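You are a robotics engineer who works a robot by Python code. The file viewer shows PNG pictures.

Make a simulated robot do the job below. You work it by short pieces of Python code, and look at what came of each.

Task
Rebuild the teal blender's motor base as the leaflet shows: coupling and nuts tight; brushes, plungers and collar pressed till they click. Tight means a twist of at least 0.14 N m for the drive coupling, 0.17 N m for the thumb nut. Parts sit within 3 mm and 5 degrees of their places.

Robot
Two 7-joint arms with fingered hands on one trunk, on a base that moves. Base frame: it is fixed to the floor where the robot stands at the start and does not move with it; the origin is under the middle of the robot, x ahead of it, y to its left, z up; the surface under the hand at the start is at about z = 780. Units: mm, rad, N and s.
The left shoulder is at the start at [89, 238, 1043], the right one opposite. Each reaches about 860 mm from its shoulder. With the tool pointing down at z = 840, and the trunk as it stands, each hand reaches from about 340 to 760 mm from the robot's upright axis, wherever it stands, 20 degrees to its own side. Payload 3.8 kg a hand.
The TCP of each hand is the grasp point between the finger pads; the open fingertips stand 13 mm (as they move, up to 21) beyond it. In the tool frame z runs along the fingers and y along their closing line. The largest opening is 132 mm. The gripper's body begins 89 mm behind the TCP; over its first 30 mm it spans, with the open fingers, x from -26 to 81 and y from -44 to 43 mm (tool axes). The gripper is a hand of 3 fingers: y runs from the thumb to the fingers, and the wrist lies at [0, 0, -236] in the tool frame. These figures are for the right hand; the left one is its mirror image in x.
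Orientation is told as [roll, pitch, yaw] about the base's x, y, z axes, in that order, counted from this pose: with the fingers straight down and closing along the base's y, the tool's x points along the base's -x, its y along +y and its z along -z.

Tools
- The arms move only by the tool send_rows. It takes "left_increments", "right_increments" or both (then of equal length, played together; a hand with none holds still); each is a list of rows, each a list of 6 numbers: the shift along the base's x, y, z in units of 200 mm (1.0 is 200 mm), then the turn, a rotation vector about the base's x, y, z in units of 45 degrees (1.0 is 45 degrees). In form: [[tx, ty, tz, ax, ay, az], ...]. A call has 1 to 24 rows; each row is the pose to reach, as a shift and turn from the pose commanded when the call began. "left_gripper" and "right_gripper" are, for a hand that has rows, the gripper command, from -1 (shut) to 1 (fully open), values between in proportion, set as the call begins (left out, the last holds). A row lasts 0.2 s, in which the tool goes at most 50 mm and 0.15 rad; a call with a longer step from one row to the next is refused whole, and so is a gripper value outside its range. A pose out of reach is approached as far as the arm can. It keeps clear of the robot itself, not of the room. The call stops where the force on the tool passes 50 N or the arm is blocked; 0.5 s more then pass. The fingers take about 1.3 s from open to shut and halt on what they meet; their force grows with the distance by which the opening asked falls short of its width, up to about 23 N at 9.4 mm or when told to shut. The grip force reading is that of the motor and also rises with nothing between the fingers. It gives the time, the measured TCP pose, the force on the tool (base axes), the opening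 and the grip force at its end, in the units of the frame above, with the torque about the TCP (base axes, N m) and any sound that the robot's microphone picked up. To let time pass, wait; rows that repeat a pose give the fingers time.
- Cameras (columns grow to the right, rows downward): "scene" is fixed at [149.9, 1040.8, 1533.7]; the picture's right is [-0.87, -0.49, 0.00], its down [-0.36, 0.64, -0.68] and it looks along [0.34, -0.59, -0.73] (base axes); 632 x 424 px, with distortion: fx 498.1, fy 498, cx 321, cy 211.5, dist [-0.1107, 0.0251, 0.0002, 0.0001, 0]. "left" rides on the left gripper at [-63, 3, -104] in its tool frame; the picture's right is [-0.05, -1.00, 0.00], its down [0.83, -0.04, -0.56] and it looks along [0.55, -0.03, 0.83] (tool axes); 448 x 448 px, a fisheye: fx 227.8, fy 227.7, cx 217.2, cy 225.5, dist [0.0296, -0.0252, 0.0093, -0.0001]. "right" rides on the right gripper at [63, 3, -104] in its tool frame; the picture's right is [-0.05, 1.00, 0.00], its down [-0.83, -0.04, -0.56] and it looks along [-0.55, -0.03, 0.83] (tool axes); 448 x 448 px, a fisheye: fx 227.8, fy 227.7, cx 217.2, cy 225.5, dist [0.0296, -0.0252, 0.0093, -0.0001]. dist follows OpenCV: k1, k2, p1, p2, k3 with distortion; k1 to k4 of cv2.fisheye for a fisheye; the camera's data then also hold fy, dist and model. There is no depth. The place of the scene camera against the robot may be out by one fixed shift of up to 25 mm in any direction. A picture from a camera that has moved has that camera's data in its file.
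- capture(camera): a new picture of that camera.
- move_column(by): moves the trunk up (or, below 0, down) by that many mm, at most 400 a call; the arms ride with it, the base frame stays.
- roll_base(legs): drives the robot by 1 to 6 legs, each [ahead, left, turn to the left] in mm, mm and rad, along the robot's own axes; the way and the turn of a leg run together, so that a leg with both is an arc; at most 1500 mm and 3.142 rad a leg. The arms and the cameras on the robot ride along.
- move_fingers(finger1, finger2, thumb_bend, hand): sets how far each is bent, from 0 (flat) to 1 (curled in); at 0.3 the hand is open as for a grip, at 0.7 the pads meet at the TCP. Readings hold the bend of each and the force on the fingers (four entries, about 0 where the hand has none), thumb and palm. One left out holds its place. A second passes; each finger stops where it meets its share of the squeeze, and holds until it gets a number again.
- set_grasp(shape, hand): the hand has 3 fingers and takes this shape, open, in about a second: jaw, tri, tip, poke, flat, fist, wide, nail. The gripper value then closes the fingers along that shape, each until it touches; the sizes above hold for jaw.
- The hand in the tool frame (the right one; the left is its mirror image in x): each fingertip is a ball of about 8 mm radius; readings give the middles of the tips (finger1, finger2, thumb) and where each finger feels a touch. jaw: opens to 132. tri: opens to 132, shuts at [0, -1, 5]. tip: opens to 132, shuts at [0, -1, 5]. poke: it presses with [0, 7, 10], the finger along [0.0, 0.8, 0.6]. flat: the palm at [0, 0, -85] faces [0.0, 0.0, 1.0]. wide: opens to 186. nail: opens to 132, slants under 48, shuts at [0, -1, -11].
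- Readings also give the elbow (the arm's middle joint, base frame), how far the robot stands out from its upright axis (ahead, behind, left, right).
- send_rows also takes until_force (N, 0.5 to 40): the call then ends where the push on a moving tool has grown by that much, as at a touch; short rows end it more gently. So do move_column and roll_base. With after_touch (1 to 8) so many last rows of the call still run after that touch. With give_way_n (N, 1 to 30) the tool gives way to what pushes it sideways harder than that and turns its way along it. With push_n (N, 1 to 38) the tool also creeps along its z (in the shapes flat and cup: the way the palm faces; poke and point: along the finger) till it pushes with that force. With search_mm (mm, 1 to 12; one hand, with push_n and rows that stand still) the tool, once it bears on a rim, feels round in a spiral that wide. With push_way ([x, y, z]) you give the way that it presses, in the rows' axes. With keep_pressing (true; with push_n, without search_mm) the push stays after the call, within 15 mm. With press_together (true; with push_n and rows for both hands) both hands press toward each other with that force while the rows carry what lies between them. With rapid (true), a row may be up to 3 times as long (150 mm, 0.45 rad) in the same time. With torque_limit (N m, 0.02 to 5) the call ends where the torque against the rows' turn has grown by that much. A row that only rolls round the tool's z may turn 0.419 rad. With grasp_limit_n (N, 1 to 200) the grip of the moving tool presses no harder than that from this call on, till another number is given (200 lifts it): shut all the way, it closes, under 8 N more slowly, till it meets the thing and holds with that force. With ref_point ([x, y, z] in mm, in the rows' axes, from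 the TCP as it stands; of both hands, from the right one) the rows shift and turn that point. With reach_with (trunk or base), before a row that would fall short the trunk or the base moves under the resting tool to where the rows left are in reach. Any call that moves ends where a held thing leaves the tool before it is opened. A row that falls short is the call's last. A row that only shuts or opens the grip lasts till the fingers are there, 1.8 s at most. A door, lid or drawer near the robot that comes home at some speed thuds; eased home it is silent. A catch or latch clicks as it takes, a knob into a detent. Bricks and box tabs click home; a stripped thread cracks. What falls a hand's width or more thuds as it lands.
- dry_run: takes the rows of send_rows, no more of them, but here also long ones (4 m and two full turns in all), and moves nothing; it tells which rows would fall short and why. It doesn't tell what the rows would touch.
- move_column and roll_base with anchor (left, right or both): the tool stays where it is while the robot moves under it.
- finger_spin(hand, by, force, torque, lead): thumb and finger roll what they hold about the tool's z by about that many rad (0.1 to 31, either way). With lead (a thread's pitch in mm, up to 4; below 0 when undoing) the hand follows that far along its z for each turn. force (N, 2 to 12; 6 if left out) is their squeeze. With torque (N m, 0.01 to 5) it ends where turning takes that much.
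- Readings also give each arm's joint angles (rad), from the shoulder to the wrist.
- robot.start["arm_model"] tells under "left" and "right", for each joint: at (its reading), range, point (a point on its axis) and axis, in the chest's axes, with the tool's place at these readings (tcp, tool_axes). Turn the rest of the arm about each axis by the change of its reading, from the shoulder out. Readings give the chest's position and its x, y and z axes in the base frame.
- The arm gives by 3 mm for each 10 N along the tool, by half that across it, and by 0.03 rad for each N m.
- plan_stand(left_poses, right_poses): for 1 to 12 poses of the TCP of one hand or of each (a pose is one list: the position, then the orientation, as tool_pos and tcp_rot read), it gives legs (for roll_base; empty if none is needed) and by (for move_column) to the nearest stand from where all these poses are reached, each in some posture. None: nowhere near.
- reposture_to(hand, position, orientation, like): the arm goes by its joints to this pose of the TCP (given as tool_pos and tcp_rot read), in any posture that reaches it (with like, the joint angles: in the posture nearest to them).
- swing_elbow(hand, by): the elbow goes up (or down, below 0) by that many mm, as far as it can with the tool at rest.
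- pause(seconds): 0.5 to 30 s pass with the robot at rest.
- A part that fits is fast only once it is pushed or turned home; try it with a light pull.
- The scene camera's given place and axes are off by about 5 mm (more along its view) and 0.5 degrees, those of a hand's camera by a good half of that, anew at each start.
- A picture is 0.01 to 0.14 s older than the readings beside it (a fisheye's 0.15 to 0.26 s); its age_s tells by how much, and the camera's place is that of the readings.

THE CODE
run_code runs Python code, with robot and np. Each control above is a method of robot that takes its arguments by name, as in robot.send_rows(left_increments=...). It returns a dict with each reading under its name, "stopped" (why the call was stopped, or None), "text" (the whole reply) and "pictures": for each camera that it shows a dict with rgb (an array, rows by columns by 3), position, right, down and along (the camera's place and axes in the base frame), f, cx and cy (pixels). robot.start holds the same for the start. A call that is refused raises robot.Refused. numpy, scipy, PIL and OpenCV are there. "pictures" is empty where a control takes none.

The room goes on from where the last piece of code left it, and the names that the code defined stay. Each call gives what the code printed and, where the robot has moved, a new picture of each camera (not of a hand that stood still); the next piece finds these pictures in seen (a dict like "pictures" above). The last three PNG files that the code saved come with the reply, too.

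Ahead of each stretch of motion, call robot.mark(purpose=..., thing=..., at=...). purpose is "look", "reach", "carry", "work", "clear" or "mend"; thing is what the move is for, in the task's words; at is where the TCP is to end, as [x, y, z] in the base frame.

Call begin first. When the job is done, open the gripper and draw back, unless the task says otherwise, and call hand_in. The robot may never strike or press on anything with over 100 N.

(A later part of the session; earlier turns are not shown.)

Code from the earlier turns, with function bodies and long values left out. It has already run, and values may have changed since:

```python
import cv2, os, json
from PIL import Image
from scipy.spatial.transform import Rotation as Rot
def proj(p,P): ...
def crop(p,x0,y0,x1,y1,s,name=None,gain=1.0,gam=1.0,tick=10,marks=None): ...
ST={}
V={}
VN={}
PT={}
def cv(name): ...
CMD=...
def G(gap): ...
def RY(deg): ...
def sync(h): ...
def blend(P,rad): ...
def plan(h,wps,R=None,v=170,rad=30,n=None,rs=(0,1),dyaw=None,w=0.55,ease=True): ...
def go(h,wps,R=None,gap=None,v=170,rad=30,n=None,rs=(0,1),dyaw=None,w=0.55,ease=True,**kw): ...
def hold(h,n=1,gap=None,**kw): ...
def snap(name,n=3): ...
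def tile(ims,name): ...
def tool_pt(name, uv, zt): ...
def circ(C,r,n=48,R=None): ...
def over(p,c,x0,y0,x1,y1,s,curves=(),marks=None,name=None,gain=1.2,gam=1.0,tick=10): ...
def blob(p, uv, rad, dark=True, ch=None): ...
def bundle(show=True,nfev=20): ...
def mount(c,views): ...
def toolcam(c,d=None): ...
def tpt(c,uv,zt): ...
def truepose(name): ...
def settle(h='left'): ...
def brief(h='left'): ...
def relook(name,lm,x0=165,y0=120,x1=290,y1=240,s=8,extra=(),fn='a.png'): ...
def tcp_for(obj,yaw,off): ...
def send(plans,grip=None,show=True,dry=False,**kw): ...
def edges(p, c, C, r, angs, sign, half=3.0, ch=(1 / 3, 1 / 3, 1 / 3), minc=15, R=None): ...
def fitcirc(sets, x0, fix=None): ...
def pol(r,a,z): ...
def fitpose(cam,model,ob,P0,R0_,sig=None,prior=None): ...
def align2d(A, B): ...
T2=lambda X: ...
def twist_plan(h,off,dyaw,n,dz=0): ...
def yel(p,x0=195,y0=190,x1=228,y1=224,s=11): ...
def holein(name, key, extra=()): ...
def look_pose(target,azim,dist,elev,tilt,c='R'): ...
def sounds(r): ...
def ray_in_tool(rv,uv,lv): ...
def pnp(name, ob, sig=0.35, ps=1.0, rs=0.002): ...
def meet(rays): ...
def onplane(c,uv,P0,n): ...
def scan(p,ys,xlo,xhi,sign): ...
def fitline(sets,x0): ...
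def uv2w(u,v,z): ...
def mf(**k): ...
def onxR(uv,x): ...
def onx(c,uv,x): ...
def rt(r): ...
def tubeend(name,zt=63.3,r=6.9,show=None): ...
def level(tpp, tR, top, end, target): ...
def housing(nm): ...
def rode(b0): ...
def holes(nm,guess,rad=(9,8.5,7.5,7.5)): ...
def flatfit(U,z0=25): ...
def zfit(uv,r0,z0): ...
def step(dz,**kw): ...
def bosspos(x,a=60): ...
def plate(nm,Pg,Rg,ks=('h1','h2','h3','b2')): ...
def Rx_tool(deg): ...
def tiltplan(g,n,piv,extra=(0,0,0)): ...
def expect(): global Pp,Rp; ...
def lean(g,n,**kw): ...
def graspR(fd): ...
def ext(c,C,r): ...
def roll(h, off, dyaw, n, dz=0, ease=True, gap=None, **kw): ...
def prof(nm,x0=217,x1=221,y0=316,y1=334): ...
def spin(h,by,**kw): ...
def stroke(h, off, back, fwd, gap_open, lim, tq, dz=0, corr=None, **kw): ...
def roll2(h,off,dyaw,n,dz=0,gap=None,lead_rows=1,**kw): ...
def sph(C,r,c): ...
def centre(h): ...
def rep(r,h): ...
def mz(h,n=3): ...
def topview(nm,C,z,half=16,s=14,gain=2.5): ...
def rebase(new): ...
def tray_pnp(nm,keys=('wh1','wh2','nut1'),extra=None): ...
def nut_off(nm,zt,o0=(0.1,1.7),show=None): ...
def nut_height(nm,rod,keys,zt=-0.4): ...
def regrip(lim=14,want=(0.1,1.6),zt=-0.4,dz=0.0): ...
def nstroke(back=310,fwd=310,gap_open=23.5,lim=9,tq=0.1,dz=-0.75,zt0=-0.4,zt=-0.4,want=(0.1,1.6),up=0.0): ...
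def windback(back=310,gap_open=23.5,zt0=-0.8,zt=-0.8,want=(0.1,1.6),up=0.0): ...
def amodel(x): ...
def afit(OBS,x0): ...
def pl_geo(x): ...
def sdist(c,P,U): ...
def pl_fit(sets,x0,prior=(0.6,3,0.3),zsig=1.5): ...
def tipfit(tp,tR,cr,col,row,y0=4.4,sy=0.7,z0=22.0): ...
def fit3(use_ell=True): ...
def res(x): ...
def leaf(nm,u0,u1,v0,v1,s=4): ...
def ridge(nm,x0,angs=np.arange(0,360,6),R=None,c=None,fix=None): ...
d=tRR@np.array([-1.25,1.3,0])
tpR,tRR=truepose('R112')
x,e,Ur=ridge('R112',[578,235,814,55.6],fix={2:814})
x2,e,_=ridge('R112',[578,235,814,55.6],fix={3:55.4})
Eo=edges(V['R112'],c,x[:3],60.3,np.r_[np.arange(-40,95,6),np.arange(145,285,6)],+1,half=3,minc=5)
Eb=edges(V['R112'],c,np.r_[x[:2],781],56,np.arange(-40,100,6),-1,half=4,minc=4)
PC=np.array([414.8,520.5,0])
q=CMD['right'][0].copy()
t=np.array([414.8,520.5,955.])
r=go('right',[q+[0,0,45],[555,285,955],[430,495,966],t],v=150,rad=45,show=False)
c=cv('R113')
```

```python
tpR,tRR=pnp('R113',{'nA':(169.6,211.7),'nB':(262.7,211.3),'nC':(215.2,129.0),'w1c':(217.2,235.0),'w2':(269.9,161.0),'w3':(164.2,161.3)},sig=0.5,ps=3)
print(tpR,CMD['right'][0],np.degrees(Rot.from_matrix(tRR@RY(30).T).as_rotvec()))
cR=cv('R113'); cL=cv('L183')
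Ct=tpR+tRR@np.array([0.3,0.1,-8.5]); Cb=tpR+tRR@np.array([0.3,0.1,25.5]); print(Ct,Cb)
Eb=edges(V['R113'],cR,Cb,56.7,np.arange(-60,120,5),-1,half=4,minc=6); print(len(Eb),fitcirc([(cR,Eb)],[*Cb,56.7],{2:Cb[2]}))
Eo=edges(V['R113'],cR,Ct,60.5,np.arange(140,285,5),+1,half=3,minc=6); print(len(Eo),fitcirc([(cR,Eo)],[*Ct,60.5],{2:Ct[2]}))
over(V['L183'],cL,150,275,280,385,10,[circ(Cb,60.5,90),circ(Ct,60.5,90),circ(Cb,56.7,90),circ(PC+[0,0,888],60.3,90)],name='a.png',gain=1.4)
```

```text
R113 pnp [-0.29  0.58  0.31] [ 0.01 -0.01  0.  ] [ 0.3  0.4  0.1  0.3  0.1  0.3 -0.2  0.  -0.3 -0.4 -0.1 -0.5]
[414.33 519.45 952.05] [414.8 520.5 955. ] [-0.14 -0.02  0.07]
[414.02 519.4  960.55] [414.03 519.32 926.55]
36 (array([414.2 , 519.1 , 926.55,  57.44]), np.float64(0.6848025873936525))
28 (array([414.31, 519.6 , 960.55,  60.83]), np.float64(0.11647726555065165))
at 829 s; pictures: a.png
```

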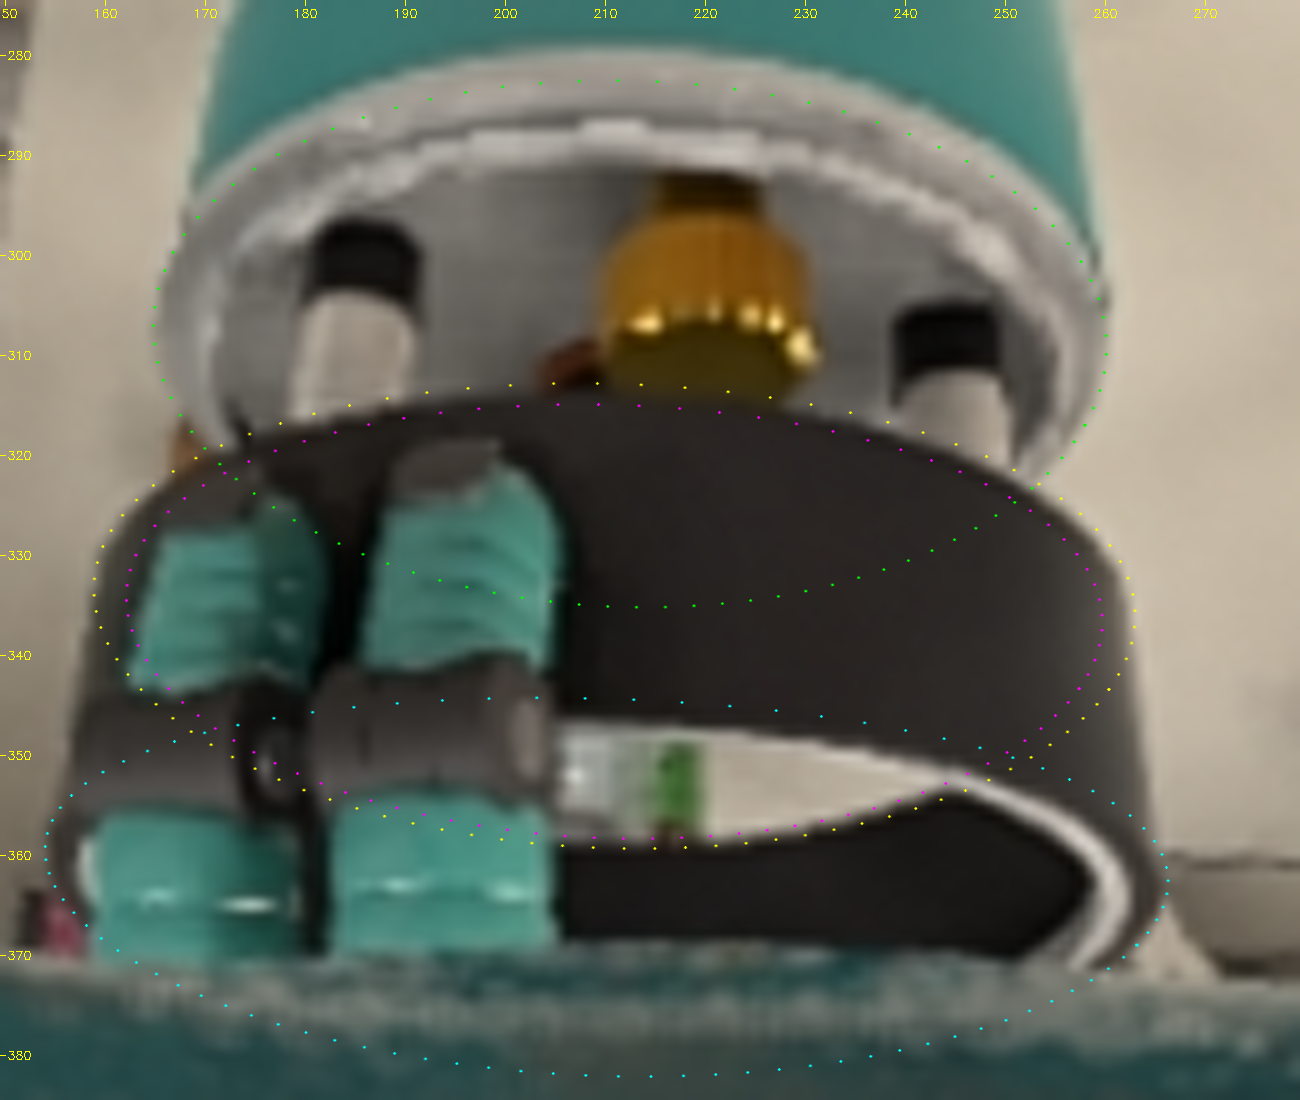

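```python
q=CMD['right'][0].copy(); d=np.array([0.6,1.1,0])
r=go('right',[q+d+[0,0,-8],q+d+[0,0,-31]],n=7,until_force=3,show=False); rep(r,'right')
settle(); brief('right'); snap('R114',8); snap('L184',6); VN['L184']=VN['L182']
c=cv('R114')
over(V['R114'],c,90,80,350,320,5,[circ(PT['nA'],11,24),circ(PT['nB'],11,24),circ(PT['nC'],11,24),np.r_[circ(PT['w1c'],6.15,16),circ(PT['w2'],6.15,16),circ(PT['w3'],6.15,16)],circ(PC+[0,0,892.5],51.7,90)],name='a.png',gain=1.4,tick=20)
print({k:proj(c,PT[k][None])[0].round(1).tolist() for k in ['nA','nB','nC','w1c','w2','w3']})
cL=cv('L184')
over(V['L184'],cL,150,270,280,365,10,[circ(PC+[0,0,897],60,90),circ(PC+[0,0,931],60,90),circ(PC+[0,0,888],60.3,90)],name='b.png',gain=1.4)
```

```text
t 831.2 done 0 p [417.1, 520.5, 920.8] F [-0.1, -0.5, -0.7] M [0.02, 0.0, -0.01] ff [6.9, 7.4, 0.0, 0.0, 14.1, 0.0] ctr [ 0.9 -0.2] R 65.9 j [-1.658, -0.511] stop None []
  right [417.1, 520.5, 921.0] cmd [415.4 521.6 924. ] F [-0.3, -0.1, -1.0] gap 113.8 ff [6.9, 7.4, 0.1, 0.0, 14.1, 0.0] stop None t 831.7
{'nA': [162.1, 235.0], 'nB': [271.2, 234.4], 'nC': [215.3, 137.4], 'w1c': [217.5, 260.6], 'w2': [281.7, 176.1], 'w3': [152.8, 176.3]}
at 832 s; pictures: scene, right, a.png, b.png
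```

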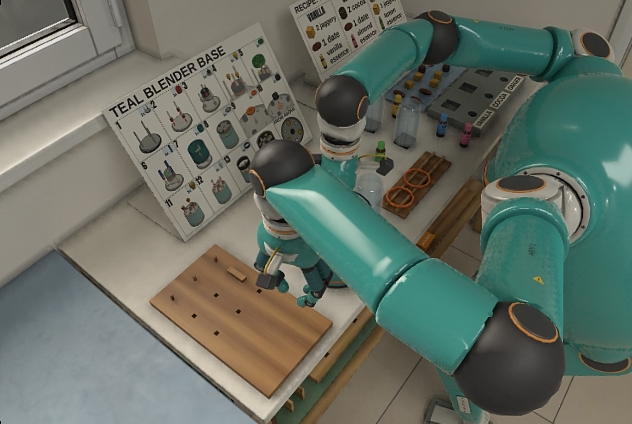

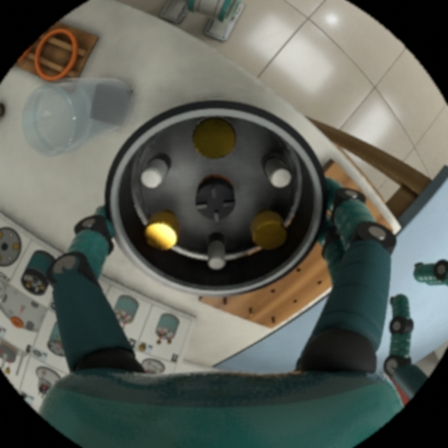

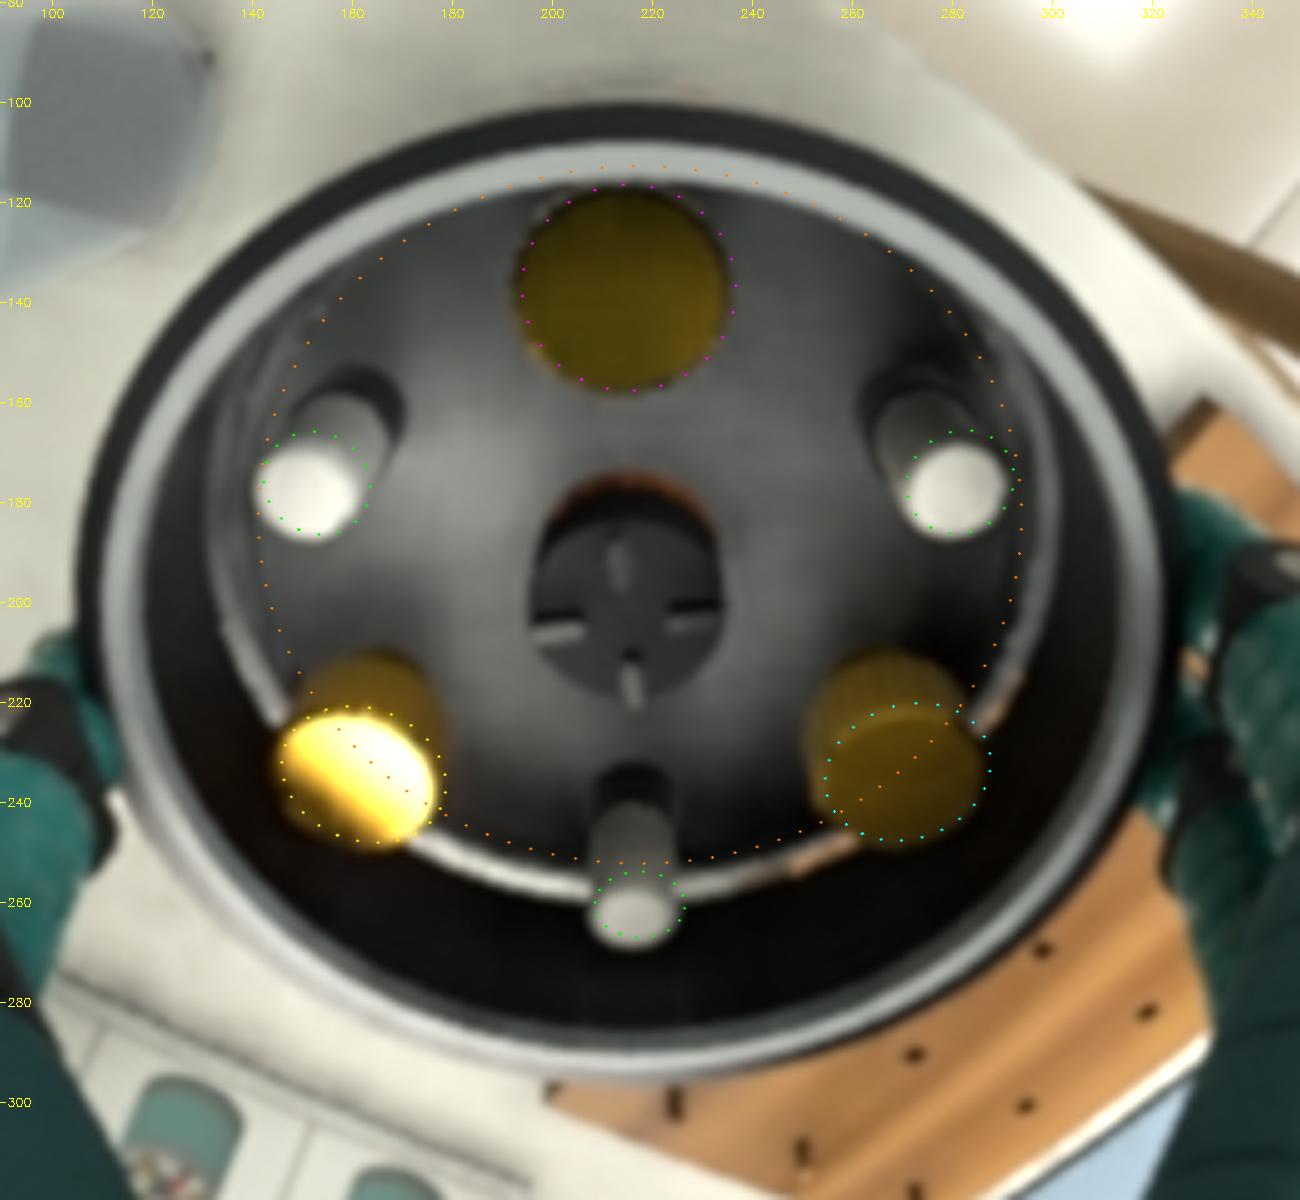

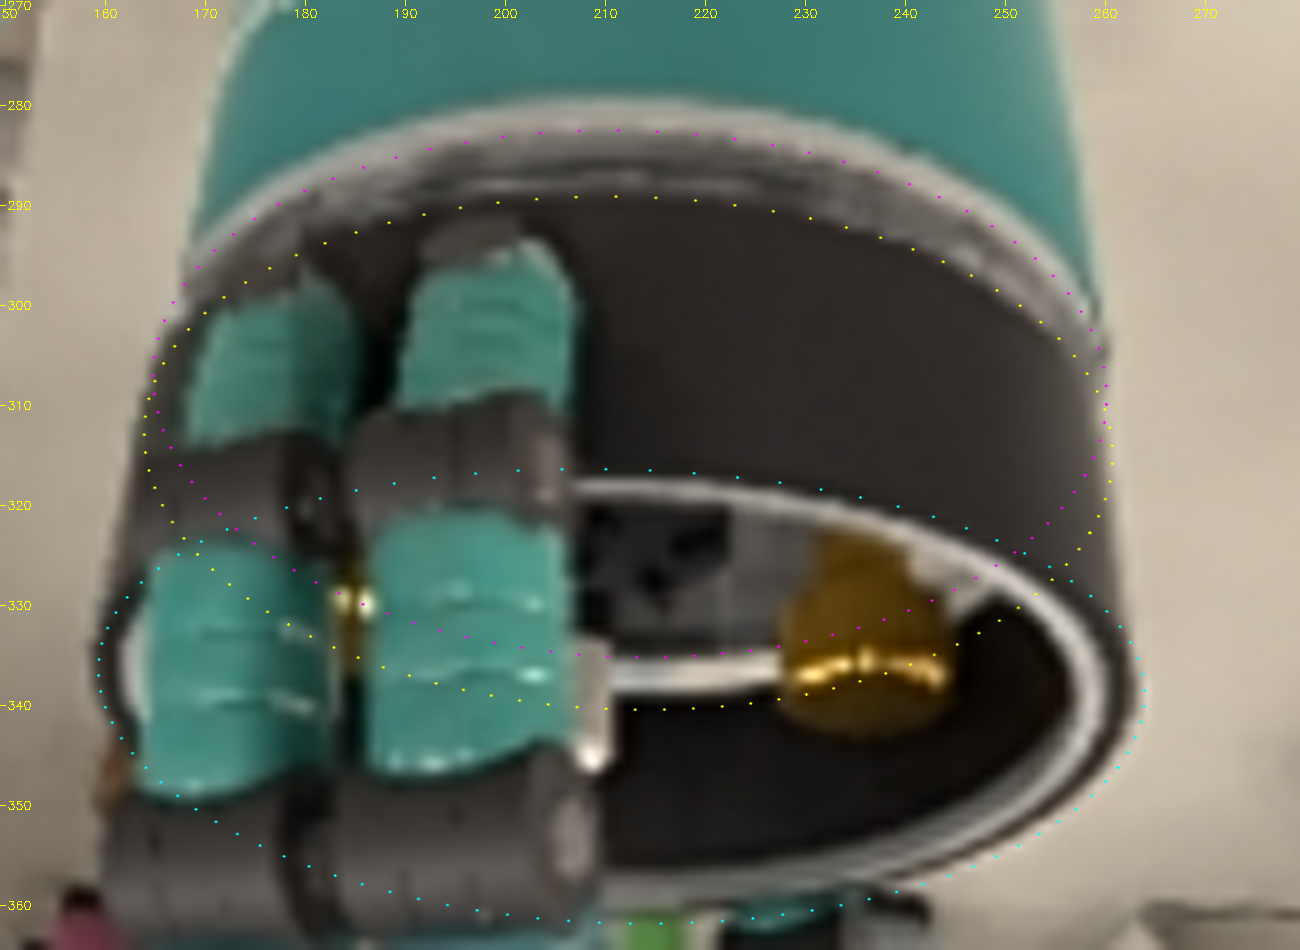

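```python
tpR,tRR=pnp('R114',{'nA':(160.5,235.8),'nB':(269.9,235.6),'nC':(213.9,137.6),'w1c':(216.2,262.2),'w2':(280.3,177.3),'w3':(151.3,177.7)},sig=0.5,ps=3)
Ct=tpR+tRR@np.array([0.2,0.1,-8.5]); Cb=tpR+tRR@np.array([0.2,0.1,25.0]); print(Ct,Cb,np.degrees(Rot.from_matrix(tRR@RY(30).T).as_rotvec()))
# side view: silhouettes of collar and flange
g=V['L184']['flt'].mean(2)
def sil(row,x0,x1,sign):
    xs=np.arange(x0,x1,0.05).astype(np.float32); w=cv2.remap(g.astype(np.float32),xs[None],np.full((1,len(xs)),row,np.float32),cv2.INTER_CUBIC)[0]
    lo,hi=(w[:10].mean(),w[-10:].mean()); i=np.argmin(np.abs(w-(lo+hi)/2)); return xs[i]
for row in [312,316,320,325,330]:
    a=sil(row,157,167,-1); b=sil(row,257,267,1)
    zs=np.arange(897,931,0.5); U=proj(cL,np.concatenate([circ(PC+[0,0,z],60,360) for z in zs])); m=np.abs(U[:,1]-row)<0.15
    print(row,round(float(a-U[m,0].min()),2),round(float(b-U[m,0].max()),2))
for row in [272,280,288,294]:
    zs=np.arange(840,884,0.5); U=proj(cL,np.concatenate([circ(PC+[0,0,z],59.3,360) for z in zs])); m=np.abs(U[:,1]-row)<0.15
    a=sil(row,U[m,0].min()-4,U[m,0].min()+4,-1); b=sil(row,U[m,0].max()-4,U[m,0].max()+4,1)
    print('housing',row,round(float(a-U[m,0].min()),2),round(float(b-U[m,0].max()),2))
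```

```text
R114 pnp [-0.59  0.6  -0.84] [-0.01  0.01  0.04] [ 0.1  0.3  0.3  0.  -0.2  0.7 -0.  -0.5  0.2 -0.2 -0.3 -0.3]
[414.43 520.17 928.68] [414.44 520.06 895.18] [-0.18 -0.02  0.04]
312 -0.64 -1.2
316 -0.35 -1.18
320 -0.34 -1.17
325 -0.73 -1.35
330 -1.36 -1.63
housing 272 2.4 1.2
housing 280 0.65 0.5
housing 288 0.6 0.8
housing 294 0.4 1.65
at 832 s; pictures: none, as the robot has not moved
```

```python
q=CMD['right'][0].copy(); d=np.array([0.7,0.4,0])
robot.mark(purpose='work',thing='collar pressed over the lip of the top plate',at=(q+d+[0,0,-9]).tolist())
r=go('right',[q+d+[0,0,-1.2],q+d+[0,0,-9]],n=7,ease=False,until_force=4,show=False); rep(r,'right'); print(CMD['right'][0])
settle(); brief('right'); print(ST['right_moment']); snap('L185',6); VN['L185']=VN['L182']; snap('R115',4)
over(V['L185'],cL,150,270,280,365,10,[circ(PC+[0,0,888],60,90),circ(PC+[0,0,922],60,90)],name='b.png',gain=1.4)
```

```text
t 833.9 done 0 p [417.6, 520.1, 913.7] F [-0.1, -0.9, 1.5] M [0.02, -0.01, 0.01] ff [6.8, 7.3, 0.0, 0.0, 14.0, 0.0] ctr [ 0.9 -0.2] R 65.9 j [-1.649, -0.511] stop stopped in row 7 (right hand): the force on the tool changed by as much as was asked; the commanded pose now lies on the row's line, as far along as the tool got []
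[416.1 522.  915. ]
  right [417.6, 520.1, 913.7] cmd [416.1 522.  915. ] F [0.0, 0.2, 0.4] gap 113.7 ff [6.8, 7.3, 0.0, 0.0, 13.9, 0.1] stop None t 834.4
[0.01, -0.02, -0.02]
at 834 s; pictures: scene, right, b.png
```

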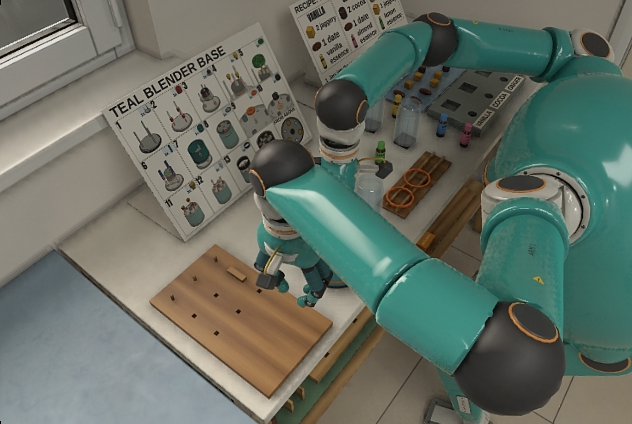

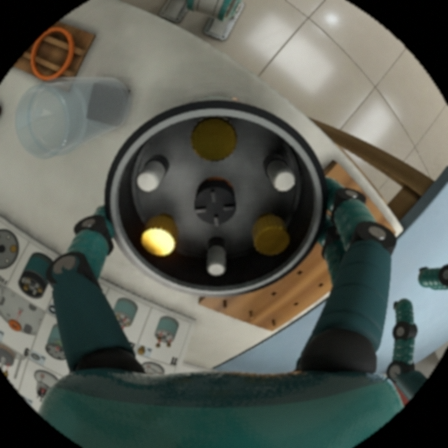

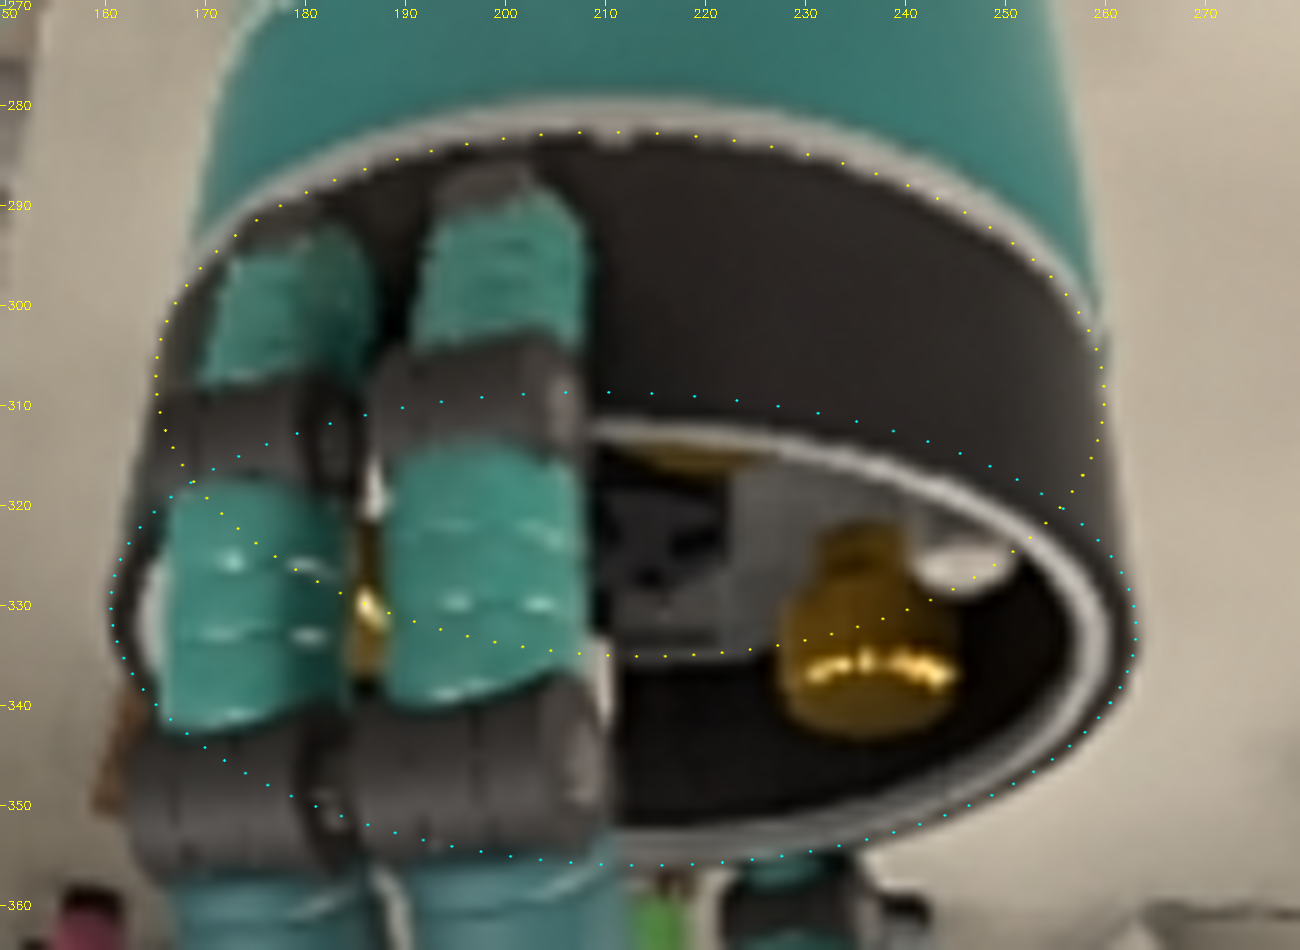

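```python
q=CMD['right'][0].copy()
r=go('right',[q+[0,0,-8]],n=8,ease=False,gap=0,grasp_limit_n=21,until_force=22,show=False); rep(r,'right'); print(CMD['right'][0])
r=settle(); brief('right'); print(ST['right_moment'],sounds(r) if r else None); snap('L186',6); VN['L186']=VN['L182']
over(V['L186'],cL,150,270,280,365,10,[circ(PC+[0,0,888],60,90),circ(PC+[0,0,922],60,90)],name='b.png',gain=1.4)
```

```text
t 836.2 done 0 p [417.5, 521.5, 911.1] F [0.3, 0.8, 13.2] M [0.0, 0.04, 0.01] ff [9.4, 10.3, 0.0, 0.0, 19.1, 0.0] ctr [ 5.  -0.5] R 65.7 j [-1.646, -0.51] stop None ['heard: snap']
[416.1 522.  907. ]
  right [417.5, 521.5, 911.1] cmd [416.1 522.  907. ] F [0.4, 0.5, 13.6] gap 112.9 ff [9.2, 10.1, 0.0, 0.0, 19.2, 0.1] stop None t 836.7
[-0.02, -0.01, -0.01] []
at 837 s; pictures: scene, b.png
```

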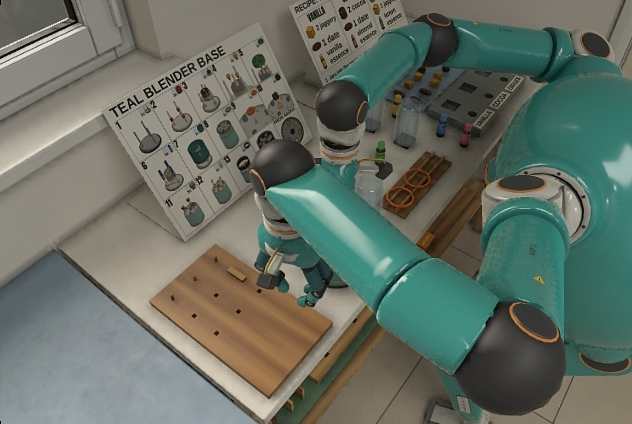

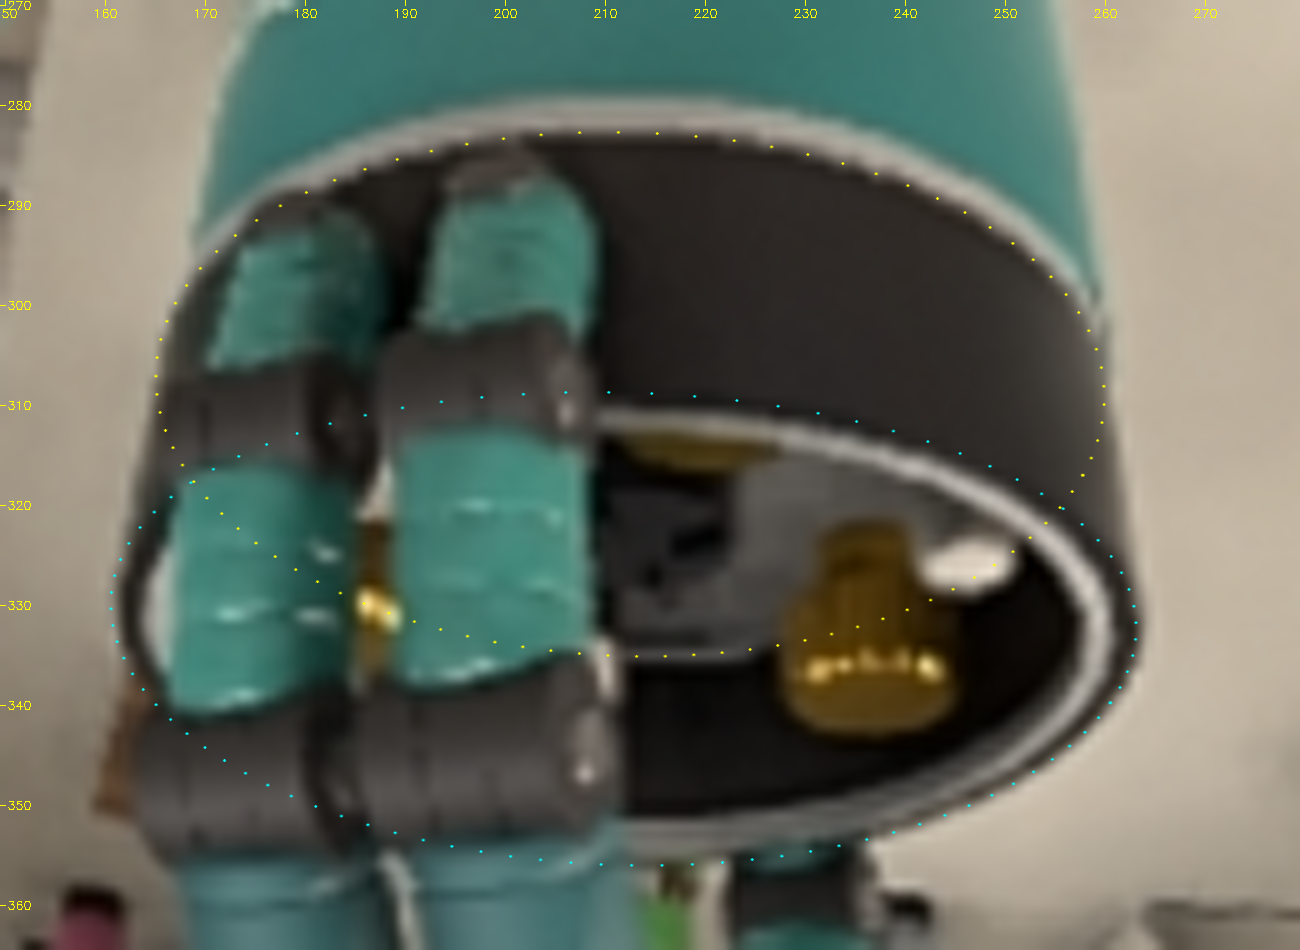

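```python
q=CMD['right'][0].copy()
r=go('right',[q+[0,0,6.8]],n=4,ease=False,show=False); rep(r,'right')
r=settle(); brief('right'); snap('L187',6); VN['L187']=VN['L182']
over(V['L187'],cL,150,270,280,365,10,[circ(PC+[0,0,888],60,90),circ(PC+[0,0,922],60,90)],name='b.png',gain=1.4)
```

```text
t 837.7 done 0 p [418.1, 521.3, 912.3] F [0.0, 1.2, 1.4] M [0.07, 0.02, 0.03] ff [9.4, 10.6, 0.0, 0.0, 19.6, 0.0] ctr [ 5.  -0.5] R 65.7 j [-1.651, -0.51] stop None []
  right [418.1, 521.4, 912.3] cmd [416.1 522.  913.8] F [0.0, -0.4, 0.7] gap 112.9 ff [9.4, 10.5, 0.0, 0.0, 19.7, 0.0] stop None t 838.2
at 838 s; pictures: scene, b.png
```

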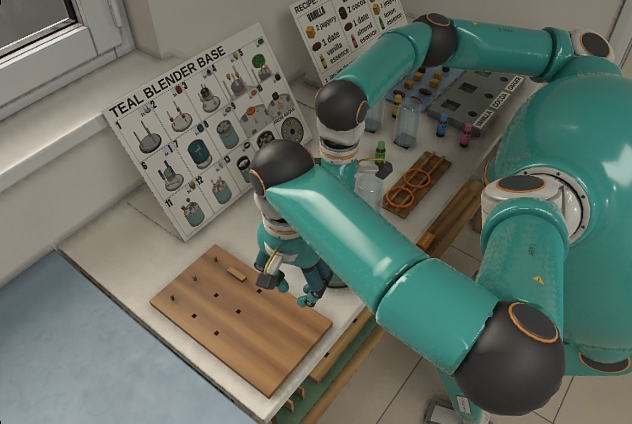

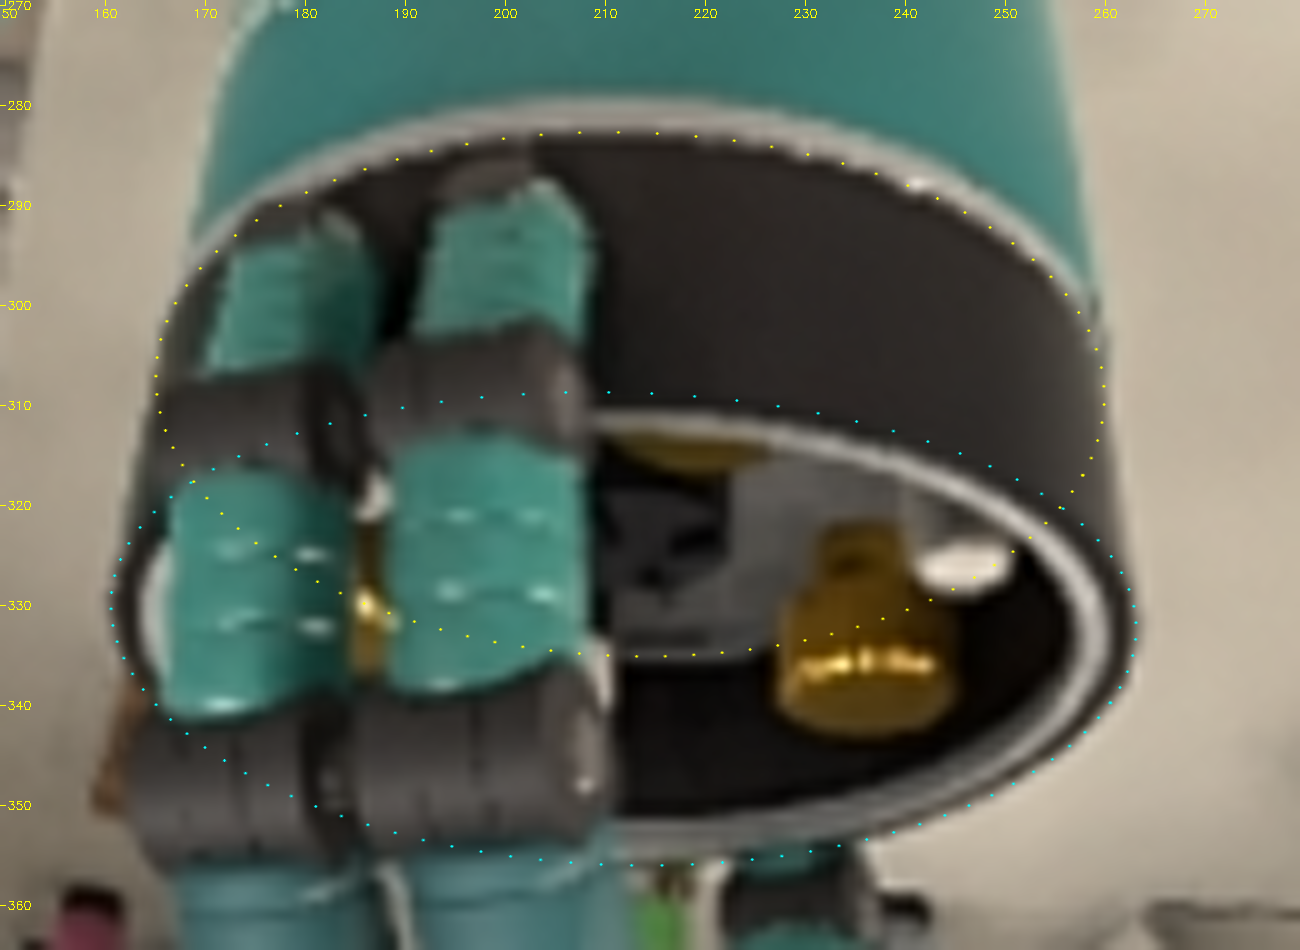

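```python
q=CMD['right'][0].copy()
r=go('right',[q+[0,0,2.2]],n=2,ease=False,show=False); rep(r,'right')
r=settle(); brief('right'); snap('L188',6); VN['L188']=VN['L182']
over(V['L188'],cL,150,270,280,365,10,[circ(PC+[0,0,888],60,90),circ(PC+[0,0,922],60,90)],name='b.png',gain=1.4)
```

```text
t 838.8 done 0 p [418.1, 521.3, 912.7] F [-0.3, -0.4, -5.3] M [0.08, 0.04, -0.02] ff [9.7, 11.0, 0.1, 0.1, 20.3, 0.0] ctr [ 5.  -0.5] R 65.7 j [-1.653, -0.51] stop None []
  right [418.1, 521.4, 912.7] cmd [416.1 522.  916. ] F [-0.3, 0.3, -5.5] gap 113.0 ff [9.8, 10.7, 0.1, 0.0, 20.6, 0.1] stop None t 839.3
at 839 s; pictures: scene, b.png
```

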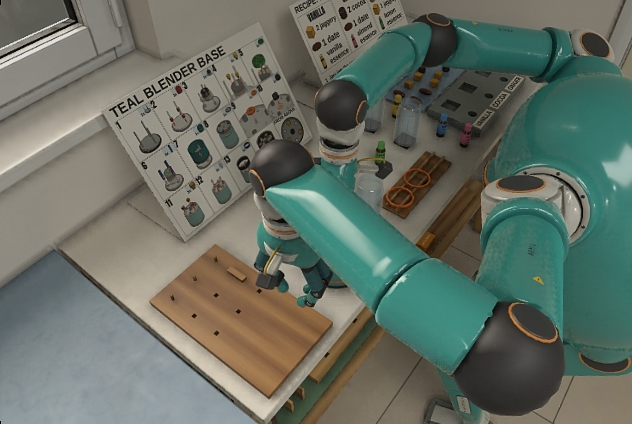

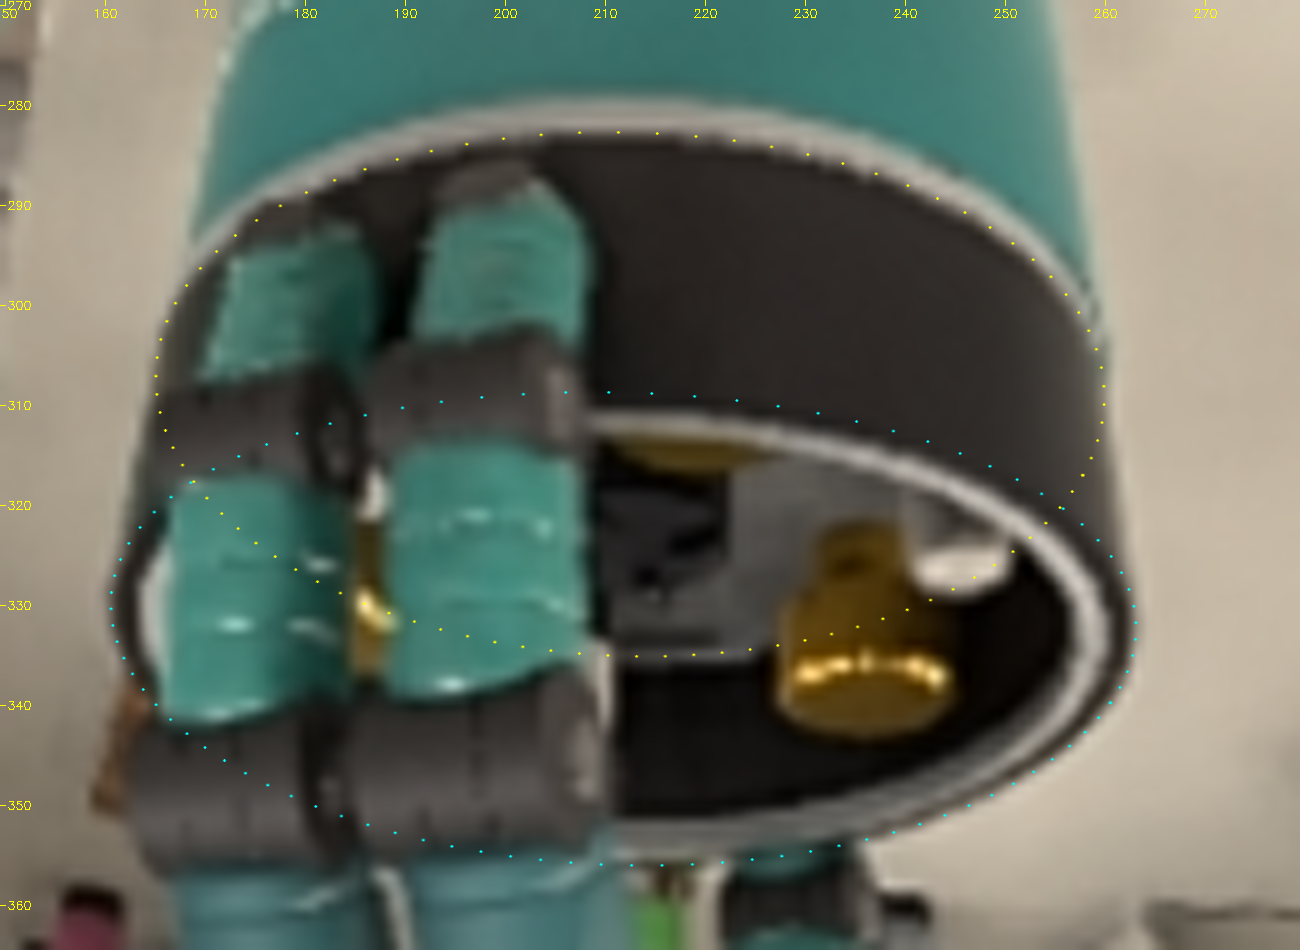

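```python
q=CMD['right'][0].copy()
robot.mark(purpose='clear',thing='collar',at=(q+[0,0,75]).tolist())
P=q+np.array([[0,0,z] for z in [-1.7,-1.7,-1.7,4,16,36,58,72,75]])
r=send({'right':(P,np.zeros((len(P),3)))},{'right':G(132)},grasp_limit_n=200,show=False); rep(r,'right')
settle(); snap('R116',8); snap('L189',8); VN['L189']=VN['L182']
a=crop(V['R116'],120,80,320,260,5,None,gain=1.5,gam=0.85,tick=20)
b=crop(V['L189'],155,220,275,370,6,None,gain=1.4,tick=20)[::-1,::-1]
Image.fromarray(np.concatenate([a,b],1)).save('a.png')
```

```text
t 841.4 done 0 p [416.9, 520.7, 988.7] F [0.3, -0.7, 0.3] M [-0.04, 0.01, 0.02] ff [0.0, 0.1, 0.0, 0.0, 0.1, 0.1] ctr [0.9 0.2] R 74.7 j [-1.78, -0.574] stop None []
at 842 s; pictures: scene, right, a.png
```

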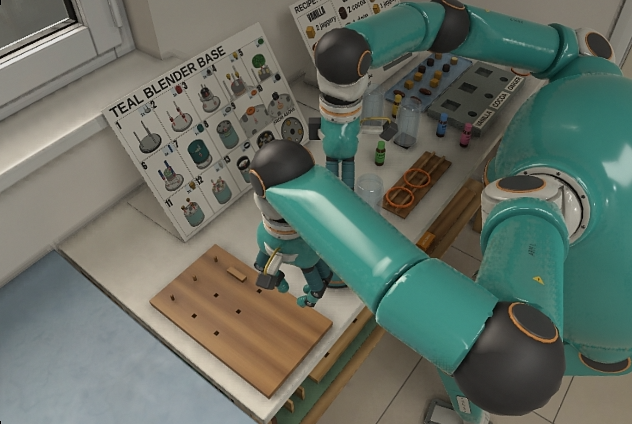

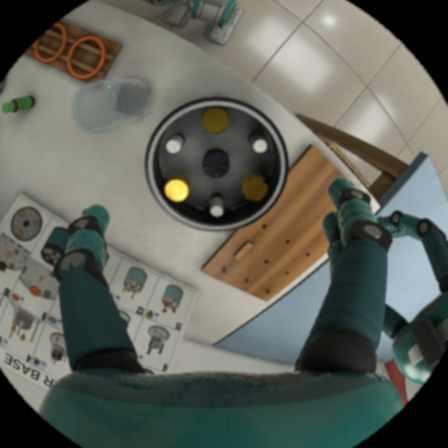

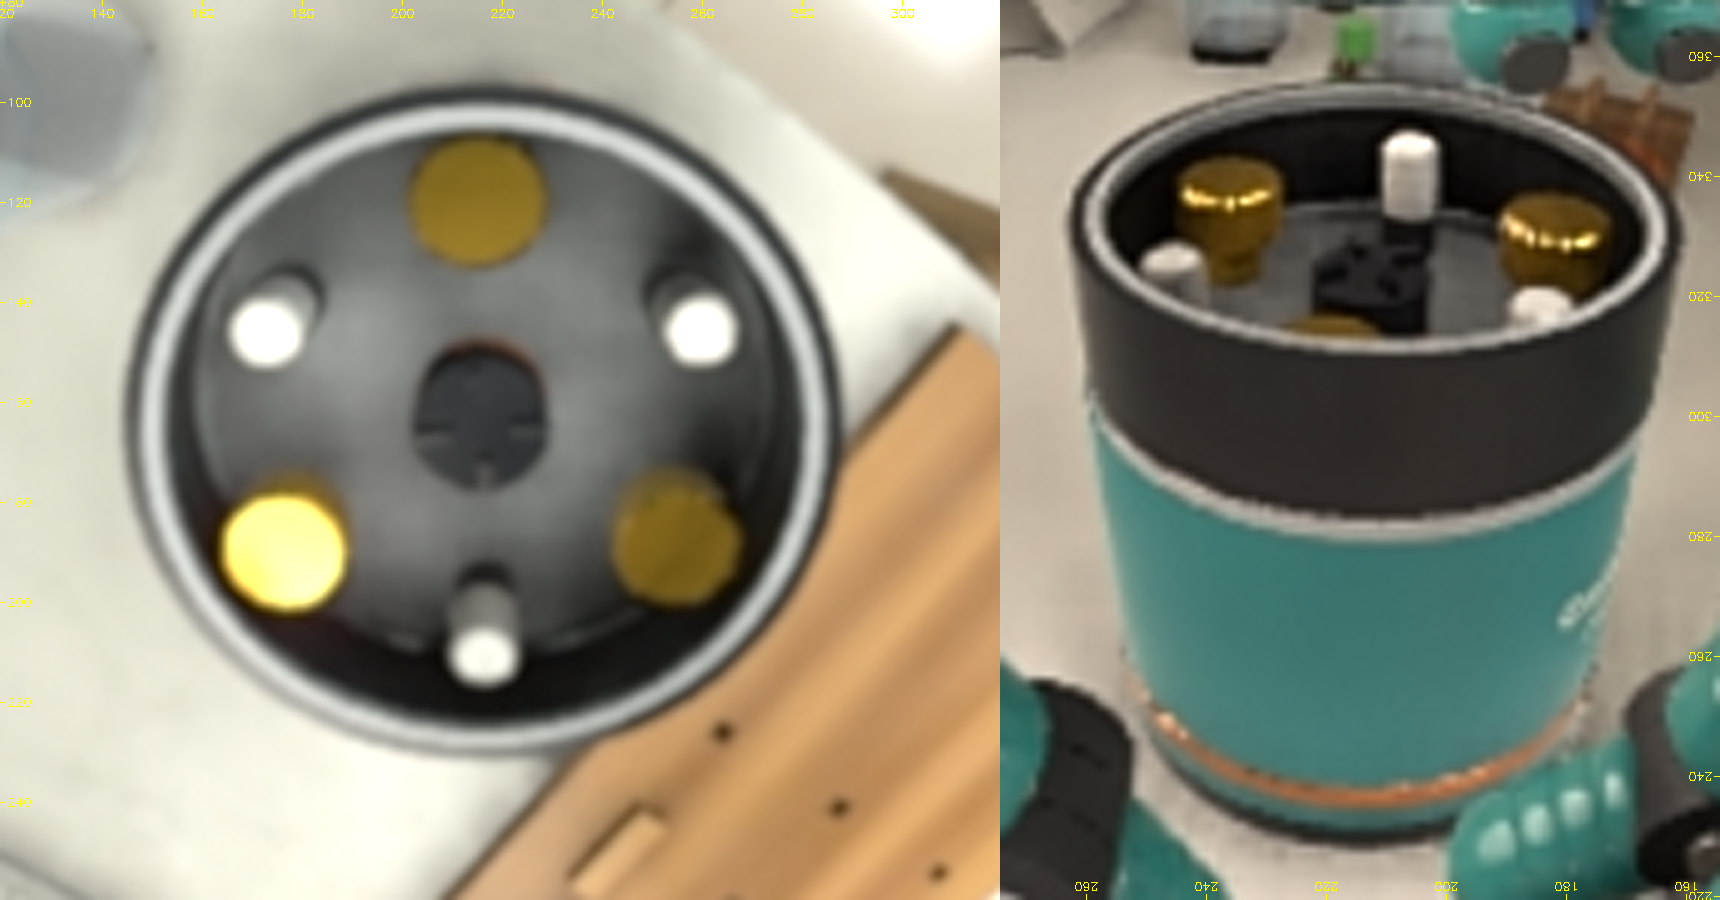

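```python
q=CMD['right'][0].copy(); p=CMD['left'][0].copy()
tRr=np.array([440,290,1030.]); tL=np.array([450,790,1000.])
robot.mark(purpose='clear',thing='finished motor base',at=tRr.tolist())
pr=plan('right',[q+[3,-40,25],tRr],None,170,30,None,(0,1),None,0.55,True)
pl=plan('left',[tL],None,170,30,len(pr[0]),(0,1),None,0.55,True)
r=send({'left':pl,'right':pr},{'left':G(132)},grasp_limit_n=200,show=False); rep(r,'left'); rep(r,'right')
settle(); snap('S20',6); snap('R117',4); snap('L190',4)
a=cv2.resize(robot.start['pictures']['scene']['rgb'],None,fx=1.6,fy=1.6,interpolation=cv2.INTER_CUBIC); b=cv2.resize(V['S20']['rgb'],None,fx=1.6,fy=1.6,interpolation=cv2.INTER_CUBIC)
Image.fromarray(np.concatenate([a,b],0)).save('a.png')
```

```text
t 844.3 done 0 p [448.9, 789.7, 997.1] F [-0.7, 0.1, -0.8] M [0.01, 0.02, -0.02] ff [0.0, 0.0, 0.1, 0.1, 0.0, 0.1] ctr [-1.8  0. ] R 74.8 j [1.805, 0.253] stop None []
t 844.3 done 0 p [439.9, 289.5, 1027.2] F [0.4, -0.1, 0.8] M [0.04, 0.02, 0.0] ff [0.0, 0.0, 0.1, 0.0, 0.0, 0.1] ctr [0.9 0.2] R 74.7 j [-1.777, -0.459] stop None []
at 845 s; pictures: scene, right, left, a.png
```

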